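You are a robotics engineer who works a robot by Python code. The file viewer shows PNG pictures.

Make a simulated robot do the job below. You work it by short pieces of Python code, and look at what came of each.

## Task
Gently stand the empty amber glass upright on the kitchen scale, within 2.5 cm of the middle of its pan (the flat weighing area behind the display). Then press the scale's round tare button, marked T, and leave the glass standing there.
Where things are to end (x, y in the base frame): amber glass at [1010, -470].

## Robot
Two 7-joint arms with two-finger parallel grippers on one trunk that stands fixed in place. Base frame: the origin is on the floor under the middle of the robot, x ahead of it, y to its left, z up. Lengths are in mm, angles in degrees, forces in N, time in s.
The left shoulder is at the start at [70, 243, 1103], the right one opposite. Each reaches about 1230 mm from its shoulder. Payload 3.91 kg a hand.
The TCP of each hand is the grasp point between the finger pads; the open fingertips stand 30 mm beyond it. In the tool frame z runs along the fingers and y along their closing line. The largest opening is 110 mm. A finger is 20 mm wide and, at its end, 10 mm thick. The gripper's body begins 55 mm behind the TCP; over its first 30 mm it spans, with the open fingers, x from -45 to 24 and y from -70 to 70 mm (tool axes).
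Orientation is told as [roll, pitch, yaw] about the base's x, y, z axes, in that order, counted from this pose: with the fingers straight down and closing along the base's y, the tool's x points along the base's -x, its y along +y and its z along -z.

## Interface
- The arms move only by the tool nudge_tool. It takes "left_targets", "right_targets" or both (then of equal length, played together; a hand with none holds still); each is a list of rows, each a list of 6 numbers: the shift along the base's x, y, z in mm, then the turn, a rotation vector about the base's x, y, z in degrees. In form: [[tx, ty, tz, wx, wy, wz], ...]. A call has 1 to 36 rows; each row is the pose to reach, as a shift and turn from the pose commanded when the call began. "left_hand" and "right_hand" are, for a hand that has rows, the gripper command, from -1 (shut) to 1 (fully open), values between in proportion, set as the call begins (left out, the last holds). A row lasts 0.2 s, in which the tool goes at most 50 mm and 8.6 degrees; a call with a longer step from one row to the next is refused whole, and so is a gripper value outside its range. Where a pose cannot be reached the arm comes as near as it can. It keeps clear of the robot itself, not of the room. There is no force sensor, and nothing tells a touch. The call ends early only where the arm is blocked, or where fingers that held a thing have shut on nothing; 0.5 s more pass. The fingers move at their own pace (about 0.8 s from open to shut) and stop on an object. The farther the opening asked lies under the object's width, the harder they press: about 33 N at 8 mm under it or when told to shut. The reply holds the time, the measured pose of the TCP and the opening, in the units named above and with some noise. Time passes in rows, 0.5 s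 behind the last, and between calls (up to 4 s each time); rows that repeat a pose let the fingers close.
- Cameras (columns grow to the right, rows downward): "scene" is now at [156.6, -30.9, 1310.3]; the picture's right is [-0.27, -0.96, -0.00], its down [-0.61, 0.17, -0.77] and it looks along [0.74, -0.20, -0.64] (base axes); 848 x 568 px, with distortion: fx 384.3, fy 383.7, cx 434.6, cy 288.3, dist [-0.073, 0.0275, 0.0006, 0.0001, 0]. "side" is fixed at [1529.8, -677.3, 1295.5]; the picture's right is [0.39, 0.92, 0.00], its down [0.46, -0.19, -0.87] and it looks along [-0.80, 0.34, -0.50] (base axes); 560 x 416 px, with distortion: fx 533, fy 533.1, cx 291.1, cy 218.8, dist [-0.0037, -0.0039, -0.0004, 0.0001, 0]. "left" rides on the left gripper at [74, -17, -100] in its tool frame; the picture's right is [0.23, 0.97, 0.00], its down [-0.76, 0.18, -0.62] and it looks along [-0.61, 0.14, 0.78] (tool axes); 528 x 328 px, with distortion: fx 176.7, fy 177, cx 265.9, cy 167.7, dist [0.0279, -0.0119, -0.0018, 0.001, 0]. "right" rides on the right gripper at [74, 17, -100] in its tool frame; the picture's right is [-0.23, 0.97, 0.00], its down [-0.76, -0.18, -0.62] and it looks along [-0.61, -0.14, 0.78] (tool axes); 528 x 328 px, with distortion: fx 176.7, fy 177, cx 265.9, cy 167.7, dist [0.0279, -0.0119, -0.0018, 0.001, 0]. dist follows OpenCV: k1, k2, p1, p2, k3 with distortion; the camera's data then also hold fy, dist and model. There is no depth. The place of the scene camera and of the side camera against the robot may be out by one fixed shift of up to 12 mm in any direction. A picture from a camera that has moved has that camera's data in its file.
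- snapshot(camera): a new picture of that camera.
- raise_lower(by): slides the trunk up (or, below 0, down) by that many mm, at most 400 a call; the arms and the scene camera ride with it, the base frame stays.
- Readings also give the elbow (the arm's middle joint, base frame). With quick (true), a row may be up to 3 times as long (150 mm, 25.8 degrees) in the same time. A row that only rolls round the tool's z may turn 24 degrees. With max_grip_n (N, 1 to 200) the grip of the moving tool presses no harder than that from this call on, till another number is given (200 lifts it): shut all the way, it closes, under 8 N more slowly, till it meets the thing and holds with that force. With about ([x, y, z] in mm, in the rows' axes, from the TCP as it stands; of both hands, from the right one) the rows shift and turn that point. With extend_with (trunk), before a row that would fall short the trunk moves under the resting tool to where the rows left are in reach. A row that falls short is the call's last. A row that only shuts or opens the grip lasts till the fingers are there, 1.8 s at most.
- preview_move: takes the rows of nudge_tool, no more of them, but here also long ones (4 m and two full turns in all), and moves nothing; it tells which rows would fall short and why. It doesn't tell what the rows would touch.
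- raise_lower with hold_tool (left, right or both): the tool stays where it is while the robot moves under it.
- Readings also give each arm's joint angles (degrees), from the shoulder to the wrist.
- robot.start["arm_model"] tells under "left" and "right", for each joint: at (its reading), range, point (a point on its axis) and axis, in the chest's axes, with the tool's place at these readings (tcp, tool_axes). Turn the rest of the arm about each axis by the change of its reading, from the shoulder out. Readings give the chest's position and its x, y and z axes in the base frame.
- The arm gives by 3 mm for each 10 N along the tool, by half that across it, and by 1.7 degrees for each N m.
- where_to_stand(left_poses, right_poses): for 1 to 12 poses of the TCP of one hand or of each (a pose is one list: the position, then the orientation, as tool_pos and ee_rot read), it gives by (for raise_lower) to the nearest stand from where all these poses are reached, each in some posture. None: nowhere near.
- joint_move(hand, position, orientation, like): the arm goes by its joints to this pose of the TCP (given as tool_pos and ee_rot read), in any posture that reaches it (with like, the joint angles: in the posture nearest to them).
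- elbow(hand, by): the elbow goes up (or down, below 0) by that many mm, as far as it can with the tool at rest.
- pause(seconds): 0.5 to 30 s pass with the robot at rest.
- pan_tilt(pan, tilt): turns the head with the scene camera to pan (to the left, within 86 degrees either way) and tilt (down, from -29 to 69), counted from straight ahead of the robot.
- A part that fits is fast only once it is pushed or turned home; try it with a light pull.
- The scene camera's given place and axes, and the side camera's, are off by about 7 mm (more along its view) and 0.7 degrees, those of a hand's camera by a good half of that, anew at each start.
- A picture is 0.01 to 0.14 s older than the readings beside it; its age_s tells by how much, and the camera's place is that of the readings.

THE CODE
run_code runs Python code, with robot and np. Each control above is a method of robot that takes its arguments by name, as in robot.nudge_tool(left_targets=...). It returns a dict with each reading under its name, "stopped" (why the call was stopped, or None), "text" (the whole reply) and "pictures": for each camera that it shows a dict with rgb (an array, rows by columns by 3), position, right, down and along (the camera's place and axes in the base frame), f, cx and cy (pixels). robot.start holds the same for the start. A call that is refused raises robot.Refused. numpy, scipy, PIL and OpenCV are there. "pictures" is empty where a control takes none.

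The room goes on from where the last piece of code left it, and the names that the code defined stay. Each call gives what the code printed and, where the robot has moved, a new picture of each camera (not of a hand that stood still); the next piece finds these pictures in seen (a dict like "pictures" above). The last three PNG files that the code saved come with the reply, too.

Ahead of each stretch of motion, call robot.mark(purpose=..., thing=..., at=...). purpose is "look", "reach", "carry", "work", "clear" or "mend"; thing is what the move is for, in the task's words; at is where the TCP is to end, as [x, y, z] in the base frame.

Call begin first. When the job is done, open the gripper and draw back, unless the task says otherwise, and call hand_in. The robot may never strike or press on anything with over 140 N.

Request:
begin()

```text
The code runs in /workdir/runs/start0.
t: 0.0
left_tool_pos: [640.7, 27.4, 1030.0]
left_ee_rot: [0.1, 0.1, 0.0]
left_finger_gap: 110.0
left_joint angles: [83.1, 31.5, -67.8, 116.2, 92.6, -109.1, 84.0]
left_elbow: [549.9, 494.4, 1056.8]
right_tool_pos: [475.7, -578.2, 1076.3]
right_ee_rot: [0.1, 0.1, 0.0]
right_finger_gap: 110.0
right_joint angles: [28.3, 115.4, -22.4, 125.3, 112.6, -83.5, 23.1]
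right_elbow: [-2.9, -737.1, 1313.1]
trunk travel left (down, up): [-548.0, 392.0]
chest position: [8.6, -3.7, 1101.9]
chest axes: [[1.0, -0.0002, -0.0068], [0.0002, 1.0, 0.003], [0.0068, -0.003, 1.0]]
head pan, tilt: [-15.4, 39.1]
at 0 s; pictures: scene, right, left, side
```

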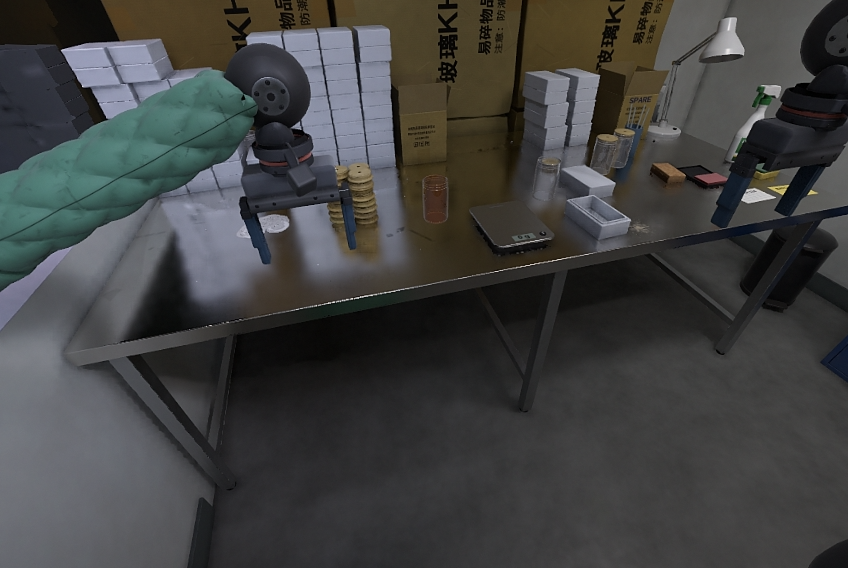

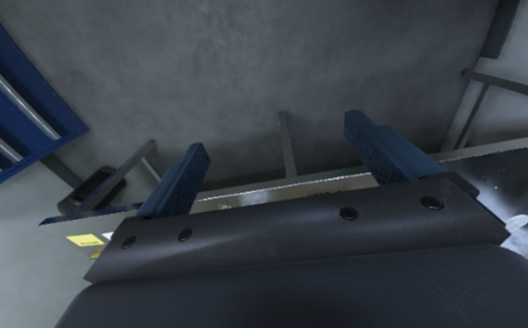

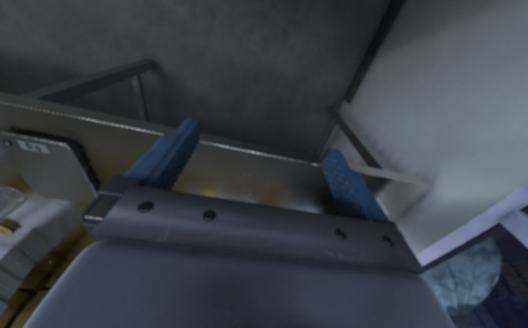

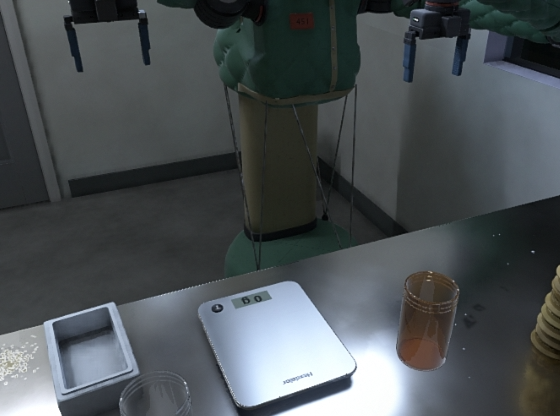

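```python
import numpy as np, cv2
from PIL import Image
S=robot.start
print(S.keys())
for k,p in S['pictures'].items():
    print(k,{a:(b if a!='rgb' else b.shape) for a,b in p.items()})
print(S['arm_model'])
def crop(p,box,s,name):
    im=Image.fromarray(p['rgb']).crop(box); im=im.resize((im.width*s,im.height*s),Image.BICUBIC); im.save(name)
crop(S['pictures']['scene'],(400,140,640,280),5,'a.png')
crop(S['pictures']['side'],(170,250,490,416),4,'b.png')
```

```text
dict_keys(['stopped', 'text', 't', 'left_tool_pos', 'left_ee_rot', 'left_finger_gap', 'left_joint angles', 'left_elbow', 'right_tool_pos', 'right_ee_rot', 'right_finger_gap', 'right_joint angles', 'right_elbow', 'trunk travel left (down, up)', 'chest position', 'chest axes', 'head pan, tilt', 'pictures', 'arm_model'])
scene {'position': array([ 156.6,  -30.9, 1310.3]), 'right': array([-0.2656, -0.9641, -0.0011]), 'down': array([-0.6129,  0.1697, -0.7717]), 'along': array([ 0.7442, -0.2043, -0.6359]), 'f': 384.3, 'cx': 434.6, 'cy': 288.3, 'fy': 383.7, 'dist': array([-0.073 ,  0.0275,  0.0006,  0.0001,  0.    ]), 'model': 'radial', 'age_s': 0.018, 'rgb': (568, 848, 3)}
right {'position': array([ 401.4, -560.4, 1177.6]), 'right': array([0.2275, 0.9738, 0.002 ]), 'down': array([ 0.7617, -0.1792,  0.6227]), 'along': array([ 0.6068, -0.1401, -0.7824]), 'f': 176.7, 'cx': 265.9, 'cy': 167.7, 'fy': 177.0, 'dist': array([ 0.0279, -0.0119, -0.0018,  0.001 ,  0.    ]), 'model': 'radial', 'age_s': 0.038, 'rgb': (328, 528, 3)}
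left {'position': array([ 566. ,    9.2, 1130. ]), 'right': array([-0.2268,  0.9739,  0.0018]), 'down': array([0.7626, 0.1765, 0.6223]), 'along': array([ 0.6058,  0.1426, -0.7827]), 'f': 176.7, 'cx': 265.9, 'cy': 167.7, 'fy': 177.0, 'dist': array([ 0.0279, -0.0119, -0.0018,  0.001 ,  0.    ]), 'model': 'radial', 'age_s': 0.04, 'rgb': (328, 528, 3)}
side {'position': array([1529.8, -677.3, 1295.5]), 'right': array([0.3887, 0.9214, 0.    ]), 'down': array([ 0.4605, -0.1943, -0.8662]), 'along': array([-0.798 ,  0.3367, -0.4998]), 'f': 533.0, 'cx': 291.1, 'cy': 218.8, 'fy': 533.1, 'dist': array([-0.0037, -0.0039, -0.0004,  0.0001,  0.    ]), 'model': 'radial', 'age_s': 0.071, 'rgb': (416, 560, 3)}
{'left': {'at': [83.1, 31.5, -67.85, 116.25, 92.56, -109.07, 84.02], 'range': [[-66.0, 170.0], [-23.0, 147.0], [-147.0, 147.0], [2.0, 144.0], [-164.0, 164.0], [-115.0, 115.0], [-172.0, 172.0]], 'point': [[62.5, 159.2, 0.7], [62.5, 245.8, 0.4], [199.9, 330.5, -15.5], [540.1, 498.9, -40.8], [592.0, 353.5, 14.3], [624.2, 34.9, 127.2], [624.9, 34.7, 72.2]], 'axis': [[0.0, -1.0, 0.003], [0.1134, 0.003, 0.9935], [-0.8472, -0.5221, 0.0983], [0.0907, -0.3243, -0.9416], [-0.0949, 0.9384, -0.3324], [-0.9944, -0.1048, -0.0121], [-0.0127, 0.0047, 0.9999]], 'slides': [False, False, False, False, False, False, False], 'tcp': [626.6, 34.0, -62.8], 'tool_axes': [[-0.9999, -0.0007, -0.0127], [-0.0006, 1.0, -0.0047], [0.0127, -0.0047, -0.9999]]}, 'right': {'at': [28.26, 115.36, -22.37, 125.33, 112.64, -83.53, 23.12], 'range': [[-66.0, 170.0], [-23.0, 147.0], [-147.0, 147.0], [2.0, 144.0], [-164.0, 164.0], [-115.0, 115.0], [-172.0, 172.0]], 'point': [[62.5, -152.5, 1.6], [62.5, -239.2, 1.9], [29.1, -385.6, 63.3], [-12.4, -733.2, 211.9], [148.6, -701.9, 210.0], [459.3, -569.8, 175.0], [460.0, -570.1,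 120.0]], 'axis': [[0.0, -1.0, 0.003], [-0.8775, -0.0014, -0.4795], [-0.2054, -0.9025, 0.3786], [-0.0667, 0.3989, 0.9146], [0.9154, 0.3891, -0.103], [0.392, -0.9199, 0.009], [0.0125, -0.0044, -0.9999]], 'slides': [False, False, False, False, False, False, False], 'tcp': [461.7, -570.7, -14.9], 'tool_axes': [[-0.9999, 0.0006, -0.0125], [0.0006, 1.0, -0.0044], [0.0125, -0.0044, -0.9999]]}}
at 0 s; pictures: a.png, b.png
```

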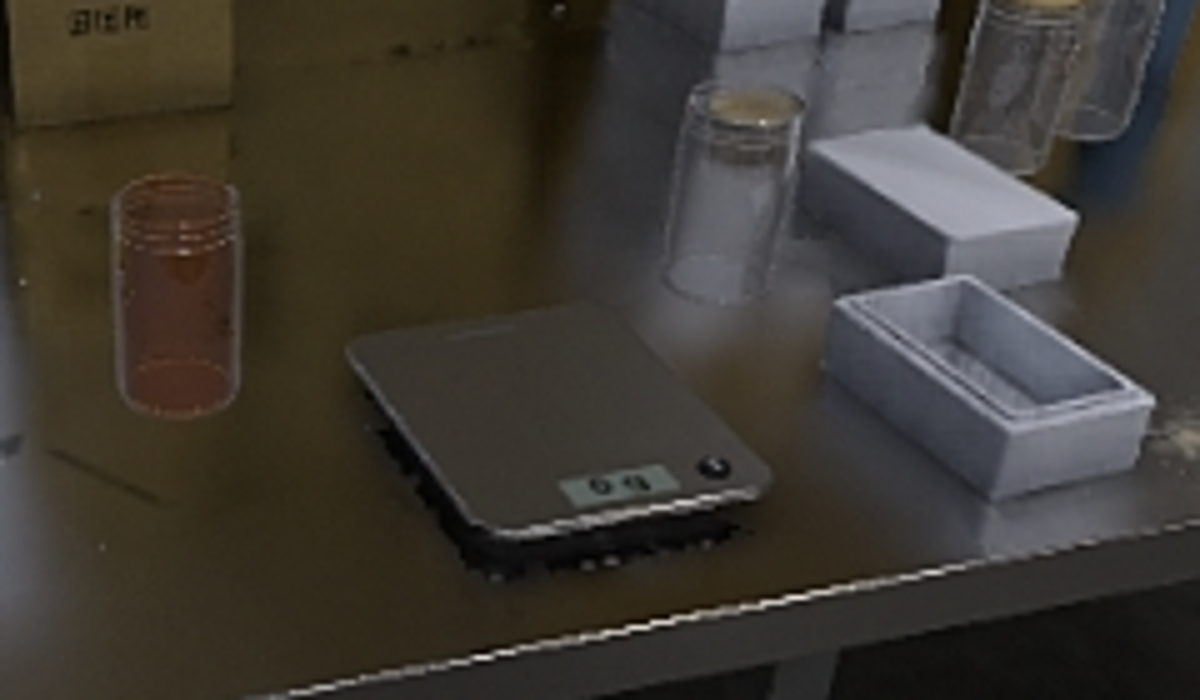

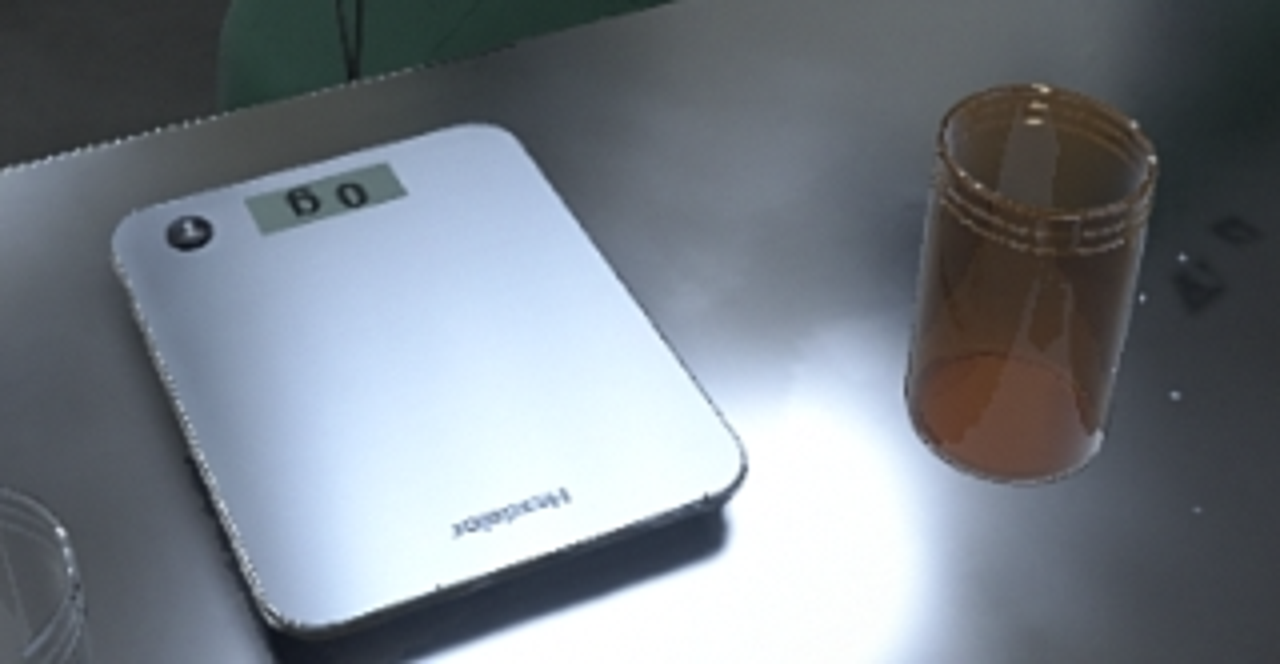

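```python
def Kd(p): return np.array([[p['f'],0,p['cx']],[0,p['fy'],p['cy']],[0,0,1]]),np.array(p['dist'],float)
def ray(p,uv):
    K,d=Kd(p)
    n=cv2.undistortPointsIter(np.array([[uv]],float),K,d,None,None,(3,100,1e-10))[0,0]
    v=n[0]*p['right']+n[1]*p['down']+p['along']; return np.array(p['position'],float),v/np.linalg.norm(v)
def proj(p,X):
    X=np.atleast_2d(X).astype(float)-p['position']
    c=np.stack([X@p['right'],X@p['down'],X@p['along']],1)
    K,d=Kd(p)
    return cv2.projectPoints(c,np.zeros(3),np.zeros(3),K,d)[0][:,0]
def tri(obs):
    A=np.zeros((3,3));b=np.zeros(3);rs=[ray(p,uv) for p,uv in obs]
    for o,v in rs:
        M=np.eye(3)-np.outer(v,v);A+=M;b+=M@o
    X=np.linalg.solve(A,b)
    return X.round(1),[round(np.linalg.norm(np.cross(X-o,v)),1) for o,v in rs]
def onz(p,uv,z):
    o,v=ray(p,uv);return (o+v*(z-o[2])/v[2]).round(1)
sc=S['pictures']['scene'];sd=S['pictures']['side']
A=lambda x,y:(400+(x+.5)/5-.5,140+(y+.5)/5-.5)
B=lambda x,y:(170+(x+.5)/4-.5,250+(y+.5)/4-.5)
pairs={'button':(A(714,466),B(189,232)),
'disp FL':(A(578,507),B(387,162)),'disp FR':(A(682,489),B(245,198)),'disp BL':(A(559,481),B(408,195)),'disp BR':(A(662,463),B(262,235)),
'logo':(A(485,332),B(510,511)),
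'glass top':(A(177,198),B(1047,152)),'glass bot':(A(179,386),B(1005,415)),
'cFL':(A(497,532),B(500,127)),'cFR':(A(769,483),B(118,224)),'cBL':(A(349,346),B(742,478)),'cBR':(A(592,302),B(285,625))}
for k,(a,b) in pairs.items(): print(k,tri([(sc,a),(sd,b)]))
# fingertips
for h in ('left','right'):
    t=np.array(S[h+'_tool_pos'])
    for s in (-1,1):
        X=t+[0,s*60,-30]
        print(h,s,proj(sc,X),proj(sd,X))
crop(sd,(40,0,200,100),6,'a.png');crop(sd,(380,0,500,100),6,'b.png');crop(sc,(220,170,380,280),6,'c.png')
```

```text
button (array([ 917.1, -536.1,  785.1]), [np.float64(2.2), np.float64(2.2)])
disp FL (array([ 902.4, -451.8,  782.3]), [np.float64(2.5), np.float64(2.5)])
disp FR (array([ 903.3, -510.5,  783.2]), [np.float64(2.0), np.float64(2.0)])
disp BL (array([ 926.2, -452. ,  783.5]), [np.float64(2.7), np.float64(2.7)])
disp BR (array([ 928. , -511.4,  784.3]), [np.float64(2.1), np.float64(2.1)])
logo (array([1088.4, -479. ,  784.4]), [np.float64(3.5), np.float64(3.5)])
glass top (array([1099.6, -296.3,  881.7]), [np.float64(5.2), np.float64(5.2)])
glass bot (array([1099.5, -296.7,  767.8]), [np.float64(4.3), np.float64(4.3)])
cFL (array([ 895. , -402.4,  780.1]), [np.float64(0.8), np.float64(0.8)])
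cFR (array([ 898.6, -558.8,  782.2]), [np.float64(2.0), np.float64(2.0)])
cBL (array([1100.3, -400.3,  779.2]), [np.float64(4.8), np.float64(4.8)])
cBR (array([1106. , -557.7,  785.8]), [np.float64(5.2), np.float64(5.2)])
left -1 [[347.80468643 248.92860499]] [[414.33685096  80.48805628]]
left 1 [[262.55906155 261.99480993]] [[462.68775091  74.37590128]]
right -1 [[782.29693732 222.76221338]] [[87.81286511 67.94828195]]
right 1 [[717.91977139 233.72263024]] [[153.57762865  61.69348061]]
at 0 s; pictures: a.png, b.png, c.png
```

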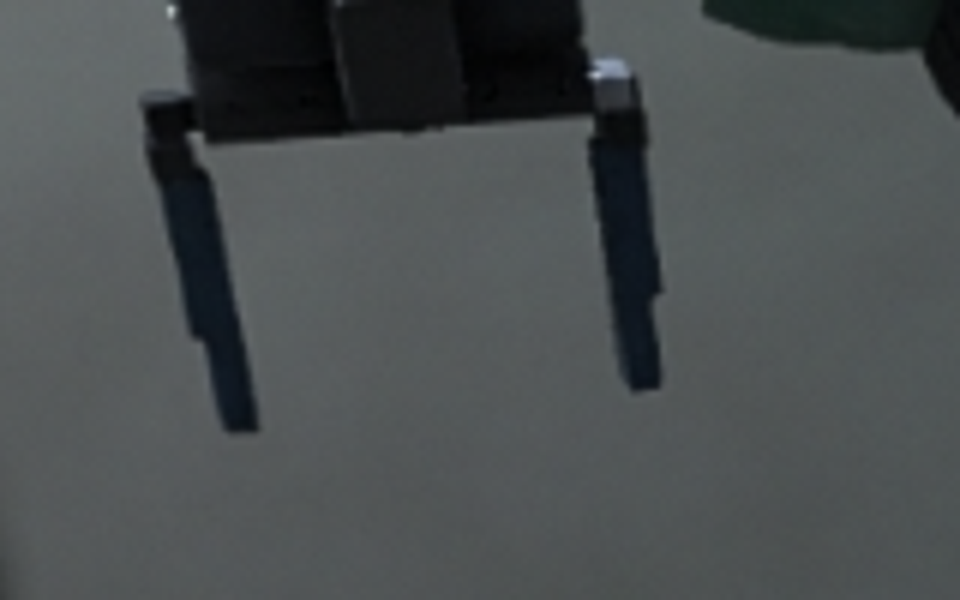

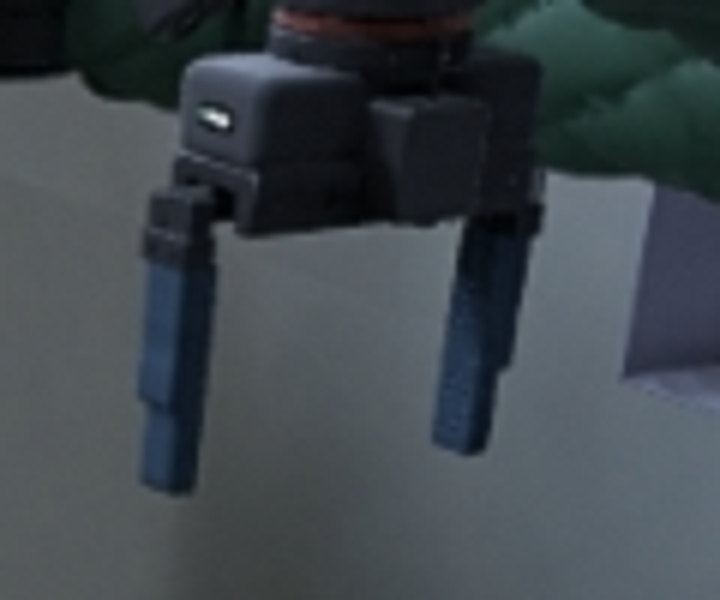

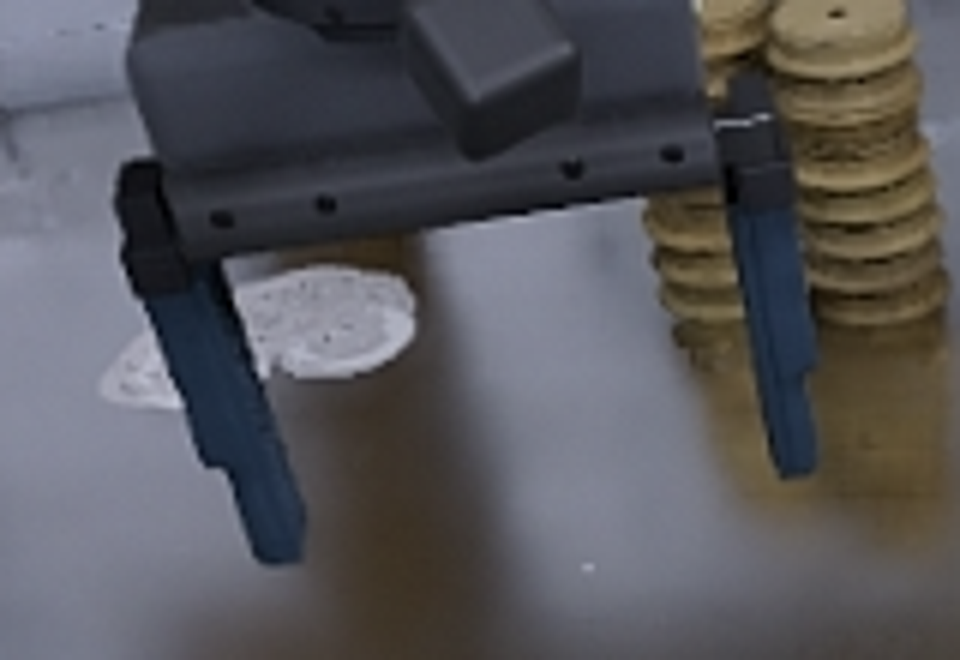

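```python
def crop(p,box,s,name,gam=1.0):
    a=(255*(p['rgb']/255.)**gam).astype(np.uint8)
    im=Image.fromarray(a).crop(box); im=im.resize((im.width*s,im.height*s),Image.BICUBIC); im.save(name)
crop(sc,(690,140,848,250),6,'a.png',0.6)
crop(S['pictures']['left'],(0,90,220,240),5,'b.png',0.6)
crop(sc,(300,20,720,300),3,'c.png',0.7)
```

```text
at 0 s; pictures: a.png, b.png, c.png
```

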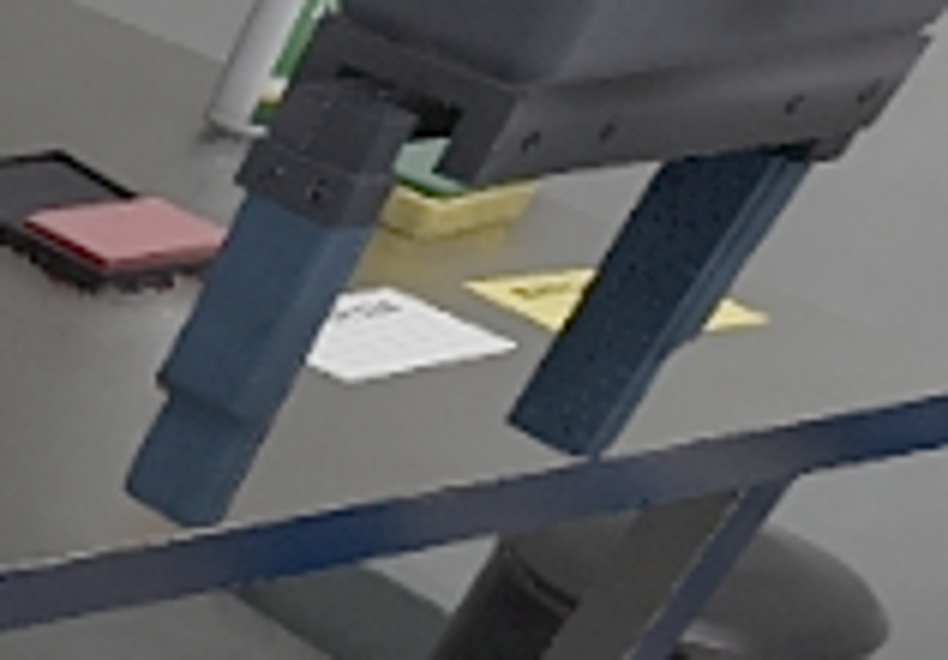

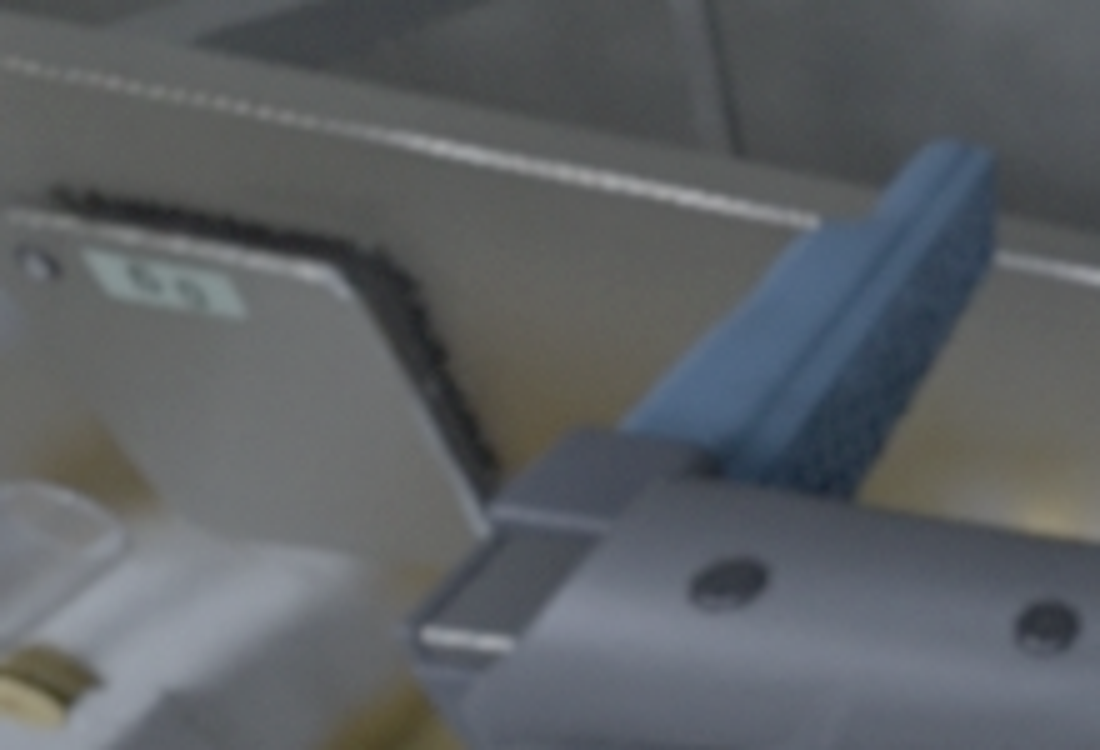

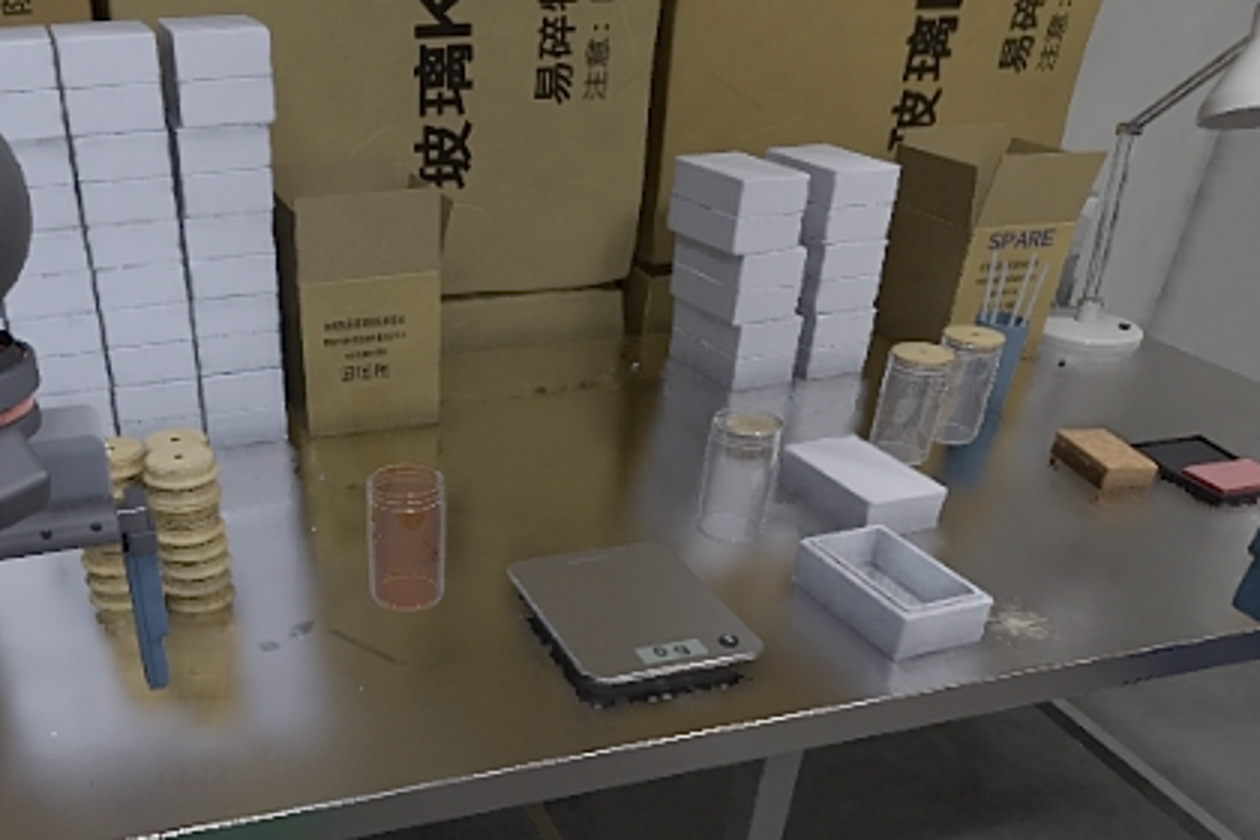

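```python
from scipy.optimize import least_squares
from scipy.spatial.transform import Rotation as Rot
def C(x0,y0,s): return lambda x,y:(x0+(x+.5)/s-.5,y0+(y+.5)/s-.5)
def adj(p,e):
    q=dict(p);M=np.stack([p['right'],p['down'],p['along']],1)
    q['position']=p['position']+M@e[:3]
    M2=M@Rot.from_rotvec(e[3:],degrees=True).as_matrix()
    q['right'],q['down'],q['along']=M2.T
    return q
R0=np.diag([-1.,1,-1])
def toolR(rpy): return Rot.from_euler('xyz',rpy,degrees=True).as_matrix()@R0
def tip(r,h,s): return np.array(r[h+'_tool_pos'])+toolR(r[h+'_ee_rot'])@[0,s*(r[h+'_finger_gap']/2+5),30]
lf=S['pictures']['left']
known=[('side',sd,tip(S,'right',-1),(79.75,71.25)),('side',sd,tip(S,'right',1),(146.9,64.1)),
('side',sd,tip(S,'left',-1),(407.4,81.0)),('side',sd,tip(S,'left',1),(456.1,74.3)),
('scene',sc,tip(S,'left',1),(265.9,260.6)),('scene',sc,tip(S,'left',-1),(352.3,246.8)),
('scene',sc,tip(S,'right',1),(719.1,223.4)),('scene',sc,tip(S,'right',-1),(782.8,212.0))]
Lc=C(0,90,5)
obs=[]
for k,(a,b) in pairs.items():
    if k[0]=='c': continue
    obs+= [('scene',sc,k,a),('side',sd,k,b)]
obs+=[('left',lf,'button',Lc(38,264)),('left',lf,'disp FR',Lc(80,246)),('left',lf,'disp FL',Lc(222,270)),('left',lf,'disp BL',Lc(250,319)),('left',lf,'disp BR',Lc(110,299))]
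cams=['scene','side','left','right']
def bundle(known,obs,verbose=True):
    names=sorted({o[2] for o in obs})
    X0=np.array([tri([(o[1],o[3]) for o in obs if o[2]==n])[0] for n in names])
    sig=np.array([[7,7,8,.6,.6,.6]]*2+[[2.5,2.5,3,.35,.35,.35]]*2)
    def res(x):
        E=x[:24].reshape(4,6);X=x[24:].reshape(-1,3);r=[(E/sig).ravel()]
        for c,p,P,uv in known: r.append((proj(adj(p,E[cams.index(c)]),P)[0]-uv)/1.0)
        for c,p,n,uv in obs: r.append((proj(adj(p,E[cams.index(c)]),X[names.index(n)])[0]-uv)/0.6)
        return np.concatenate(r)
    s=least_squares(res,np.r_[np.zeros(24),X0.ravel()])
    E=s.x[:24].reshape(4,6);X=s.x[24:].reshape(-1,3)
    sd_=np.sqrt(np.diag(np.linalg.inv(s.jac.T@s.jac)))[24:].reshape(-1,3)
    if verbose:
        print(E.round(2))
        for n,x,e in zip(names,X,sd_): print(n,x.round(1),e.round(1))
        print(s.fun[24:].reshape(-1,2).round(1).tolist())
    return dict(zip(cams,E)),dict(zip(names,X))
np.set_printoptions(suppress=True)
E,X=bundle(known,obs)
sc2=adj(sc,E['scene']);sd2=adj(sd,E['side'])
for k,(a,b) in pairs.items(): print(k,tri([(sc2,a),(sd2,b)]))
```

```text
[[-5.02  3.83 -3.21 -0.3  -0.04  1.09]
 [ 4.96 -1.06  1.31  0.11  0.32  0.5 ]
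 [-0.5   0.36 -0.66 -0.06 -0.22  0.  ]
 [-0.   -0.    0.   -0.   -0.   -0.  ]]
button [ 904.2 -526.   777.5] [2.5 1.8 2.2]
disp BL [ 915.9 -441.7  776.8] [2.5 1.8 2.1]
disp BR [ 917.  -501.4  777.5] [2.5 1.8 2.2]
disp FL [ 890.6 -441.5  775.7] [2.4 1.7 2.1]
disp FR [ 890.4 -500.3  776.2] [2.5 1.7 2.1]
glass bot [1095.7 -289.6  762. ] [2.7 2.4 2.9]
glass top [1096.3 -290.1  876.9] [2.9 2.4 2.7]
logo [1079.2 -471.2  776.3] [3.  2.2 3. ]
[[0.5, -0.3], [-0.5, -0.0], [0.3, 0.1], [-0.2, 0.2], [0.8, 0.0], [-1.2, -0.6], [0.1, 0.5], [0.2, 0.0], [0.2, 0.1], [0.5, 0.2], [0.1, 0.5], [-0.6, -0.4], [0.2, 0.2], [-0.5, -0.3], [-0.4, 0.0], [0.3, 0.2], [-0.3, -0.6], [0.2, 0.2], [0.0, 0.0], [0.0, 0.0], [-0.1, -0.0], [-0.0, 0.0], [0.2, 0.1], [0.1, -0.0], [-0.4, -0.1], [0.5, 0.4], [0.5, 0.7], [-0.5, -0.3], [-0.3, -0.7]]
button (array([ 904.3, -526.1,  777.7]), [np.float64(0.3), np.float64(0.3)])
disp FL (array([ 891.6, -441.5,  776. ]), [np.float64(0.2), np.float64(0.2)])
disp FR (array([ 891.1, -500.2,  776.2]), [np.float64(0.1), np.float64(0.1)])
disp BL (array([ 915.7, -442. ,  777. ]), [np.float64(0.2), np.float64(0.2)])
disp BR (array([ 915.9, -501.4,  777. ]), [np.float64(0.1), np.float64(0.1)])
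logo (array([1079.3, -471.2,  776.3]), [np.float64(0.0), np.float64(0.0)])
glass top (array([1096.4, -290.1,  876.9]), [np.float64(0.1), np.float64(0.1)])
glass bot (array([1095.8, -289.5,  762.1]), [np.float64(0.2), np.float64(0.2)])
cFL (array([ 885.6, -392.1,  774.4]), [np.float64(2.3), np.float64(2.3)])
cFR (array([ 885.2, -548.6,  774.7]), [np.float64(0.5), np.float64(0.5)])
cBL (array([1093.5, -392.8,  772.2]), [np.float64(0.8), np.float64(0.8)])
cBR (array([1095.2, -550.4,  776.4]), [np.float64(2.5), np.float64(2.5)])
at 0 s; pictures: none, as the robot has not moved
```

```python
def over(p,box,s,name,polys,gam=0.8):
    a=(255*(p['rgb']/255.)**gam).astype(np.uint8)
    im=Image.fromarray(a).crop(box); im=np.array(im.resize((im.width*s,im.height*s),Image.BICUBIC))
    for P in polys:
        for u,v in proj(p,P):
            cv2.circle(im,(int(round((u-box[0]+.5)*s-.5)),int(round((v-box[1]+.5)*s-.5))),1,(0,255,0),-1)
    Image.fromarray(im).save(name)
def circ(x,y,z,r,n=36):
    t=np.linspace(0,2*np.pi,n,endpoint=False);return np.c_[x+r*np.cos(t),y+r*np.sin(t),z+0*t]
g=[circ(1096,-290,877,33),circ(1096,-290,762,34)]
over(sd2,(380,260,480,380),8,'a.png',g);over(sc2,(410,165,465,232),14,'b.png',g)
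over(sd2,(195,280,285,330),12,'c.png',[circ(904.3,-526,777.7,8,16)])
def smooth(n):
    t=np.arange(1,n+1)/n; return t*t*(3-2*t)
def bez(P,n,ease=True):
    from math import comb
    P=np.array(P,float);k=len(P)-1
    tt=np.linspace(0,1,400);Q=sum(comb(k,i)*((1-tt)**(k-i)*tt**i)[:,None]*P[i] for i in range(k+1))
    L=np.r_[0,np.cumsum(np.linalg.norm(np.diff(Q,axis=0),axis=1))];s=smooth(n)*L[-1]
    return np.stack([np.interp(s,L,Q[:,j]) for j in range(3)],1)
p0=np.array(S['right_tool_pos'])
G=np.array([1096,-290,849.]);pre=G+[-75,0,75]
n=22
path=bez([p0,[800,-380,1060],pre+[-70,0,70],pre],n)
rows=np.c_[path-p0,np.zeros(n),-45*smooth(n),np.zeros(n)]
print(np.linalg.norm(np.diff(path,axis=0),axis=1).max())
ex=[np.r_[q-p0,0,-45,0].tolist() for q in (G,G+[0,0,60],np.array([1010,-470,910]),np.array([1010,-470,868]))]
print(robot.preview_move(right_targets=rows.tolist()+ex+[np.r_[np.array([904,-526,808])-p0,0,-10,0].tolist()]))
```

```text
44.166609338279635
{'stopped': None, 'text': 'every row is in reach', 'every row is in reach': '', 'pictures': {}}
at 0 s; pictures: scene, side, a.png, b.png, c.png
```

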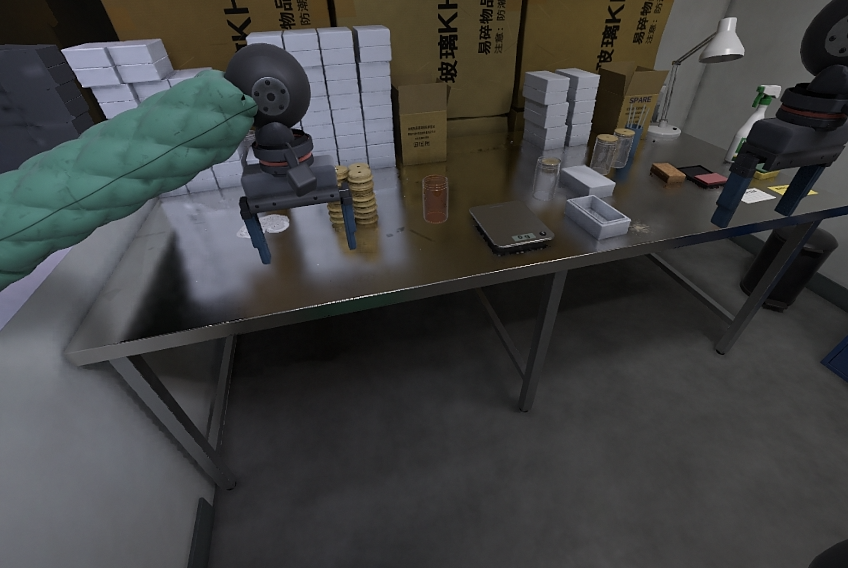

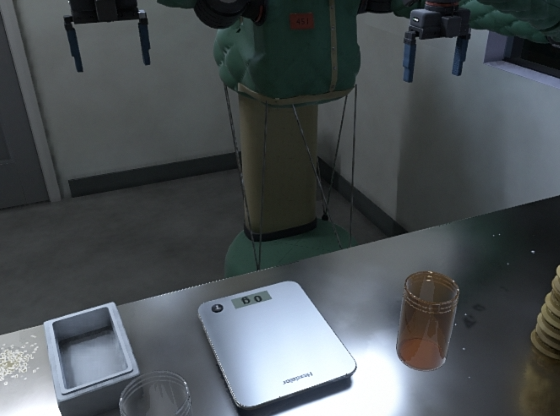

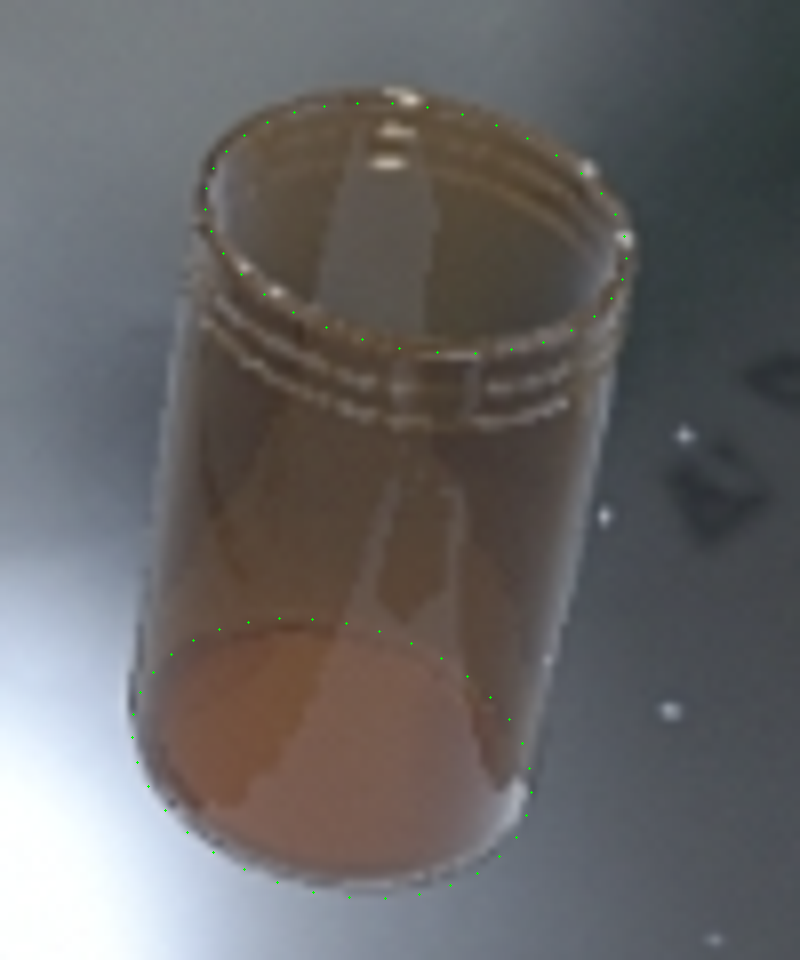

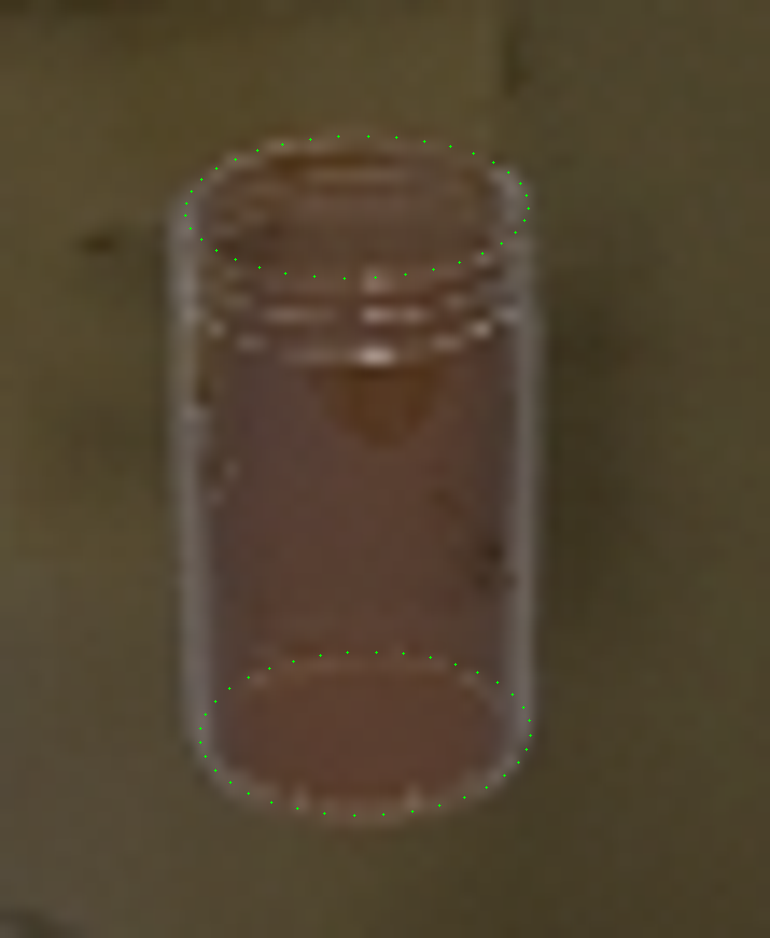

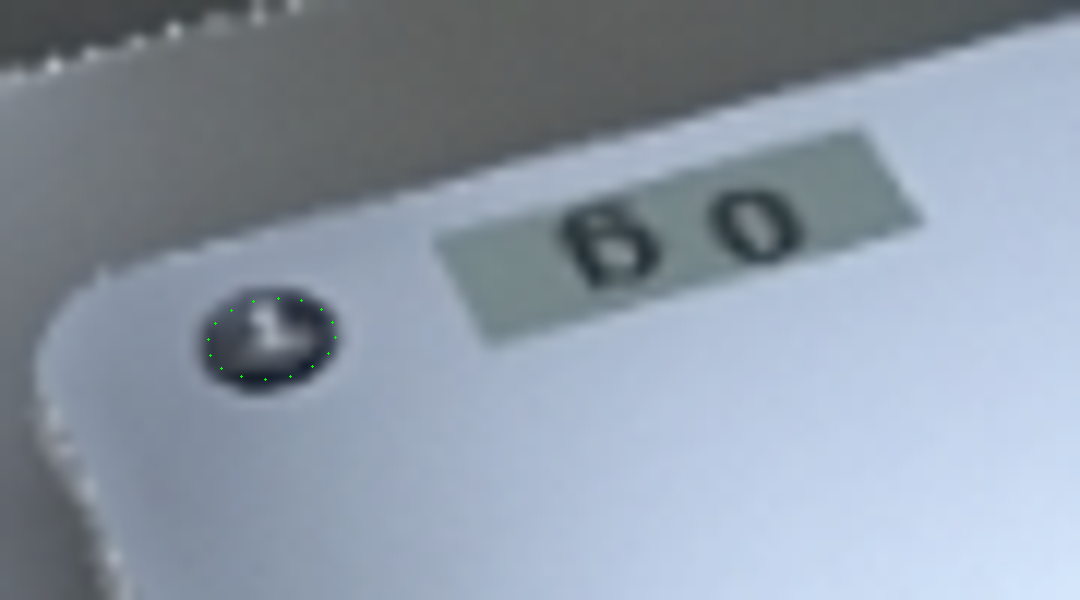

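```python
robot.mark(purpose="reach",thing="amber glass",at=G.tolist())
r1=robot.nudge_tool(right_targets=rows.tolist(),right_hand=1)
print(r1['text']); cmd=pre.copy()
```

```text
t: 5.5
left_tool_pos: [640.8, 27.6, 1029.8]
left_ee_rot: [0.1, 0.1, 0.0]
left_finger_gap: 110.0
left_joint angles: [83.3, 31.3, -67.9, 116.6, 92.7, -109.2, 84.6]
left_elbow: [547.9, 492.5, 1062.6]
right_tool_pos: [1022.5, -287.8, 926.9]
right_ee_rot: [0.2, -44.7, -0.1]
right_finger_gap: 110.0
right_joint angles: [-62.8, 145.9, 42.0, 86.6, 67.3, -33.1, 72.1]
right_elbow: [494.7, -524.9, 1291.1]
right joints allow a turn about the tool's z of: [100.0, -240.0]
trunk travel left (down, up): [-548.0, 392.0]
chest position: [12.0, -1.1, 1104.1]
chest axes: [[0.9999, 0.0, -0.0108], [0.0, 1.0, 0.001], [0.0108, -0.001, 0.9999]]
head pan, tilt: [-15.4, 39.1]
at 5 s; pictures: scene, right, side
```

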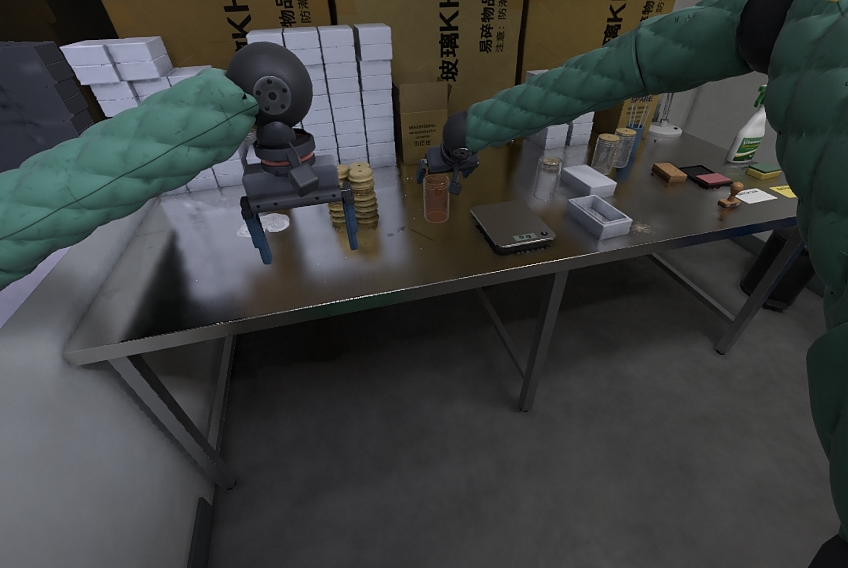

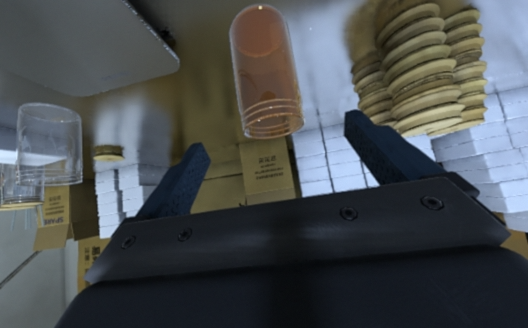

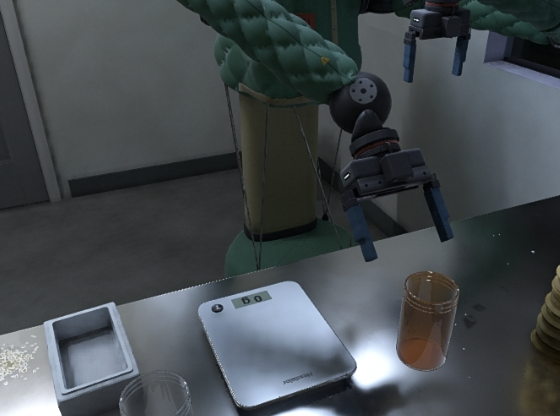

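```python
P1=dict(seen)
def tipbox(r,h='right'):
    R=toolR(r[h+'_ee_rot']);g=r[h+'_finger_gap']/2
    return np.array([np.array(r[h+'_tool_pos'])+R@[x,s*(g+y),30] for s in(-1,1) for x in(-10,10) for y in(0,10)])
g=[circ(1096,-290,878,34),circ(1096,-290,762,34),tipbox(r1)]
over(P1['right'],(170,0,380,170),6,'a.png',g)
over(adj(P1['side'],E['side']),(330,200,480,320),8,'b.png',g,0.6)
over(P1['right'],(0,0,220,120),6,'c.png',[np.array([[x,-390,776] for x in range(880,1101,10)]+[[1100,y,776] for y in range(-550,-389,10)])],0.6)
```

```text
at 5 s; pictures: a.png, b.png, c.png
```

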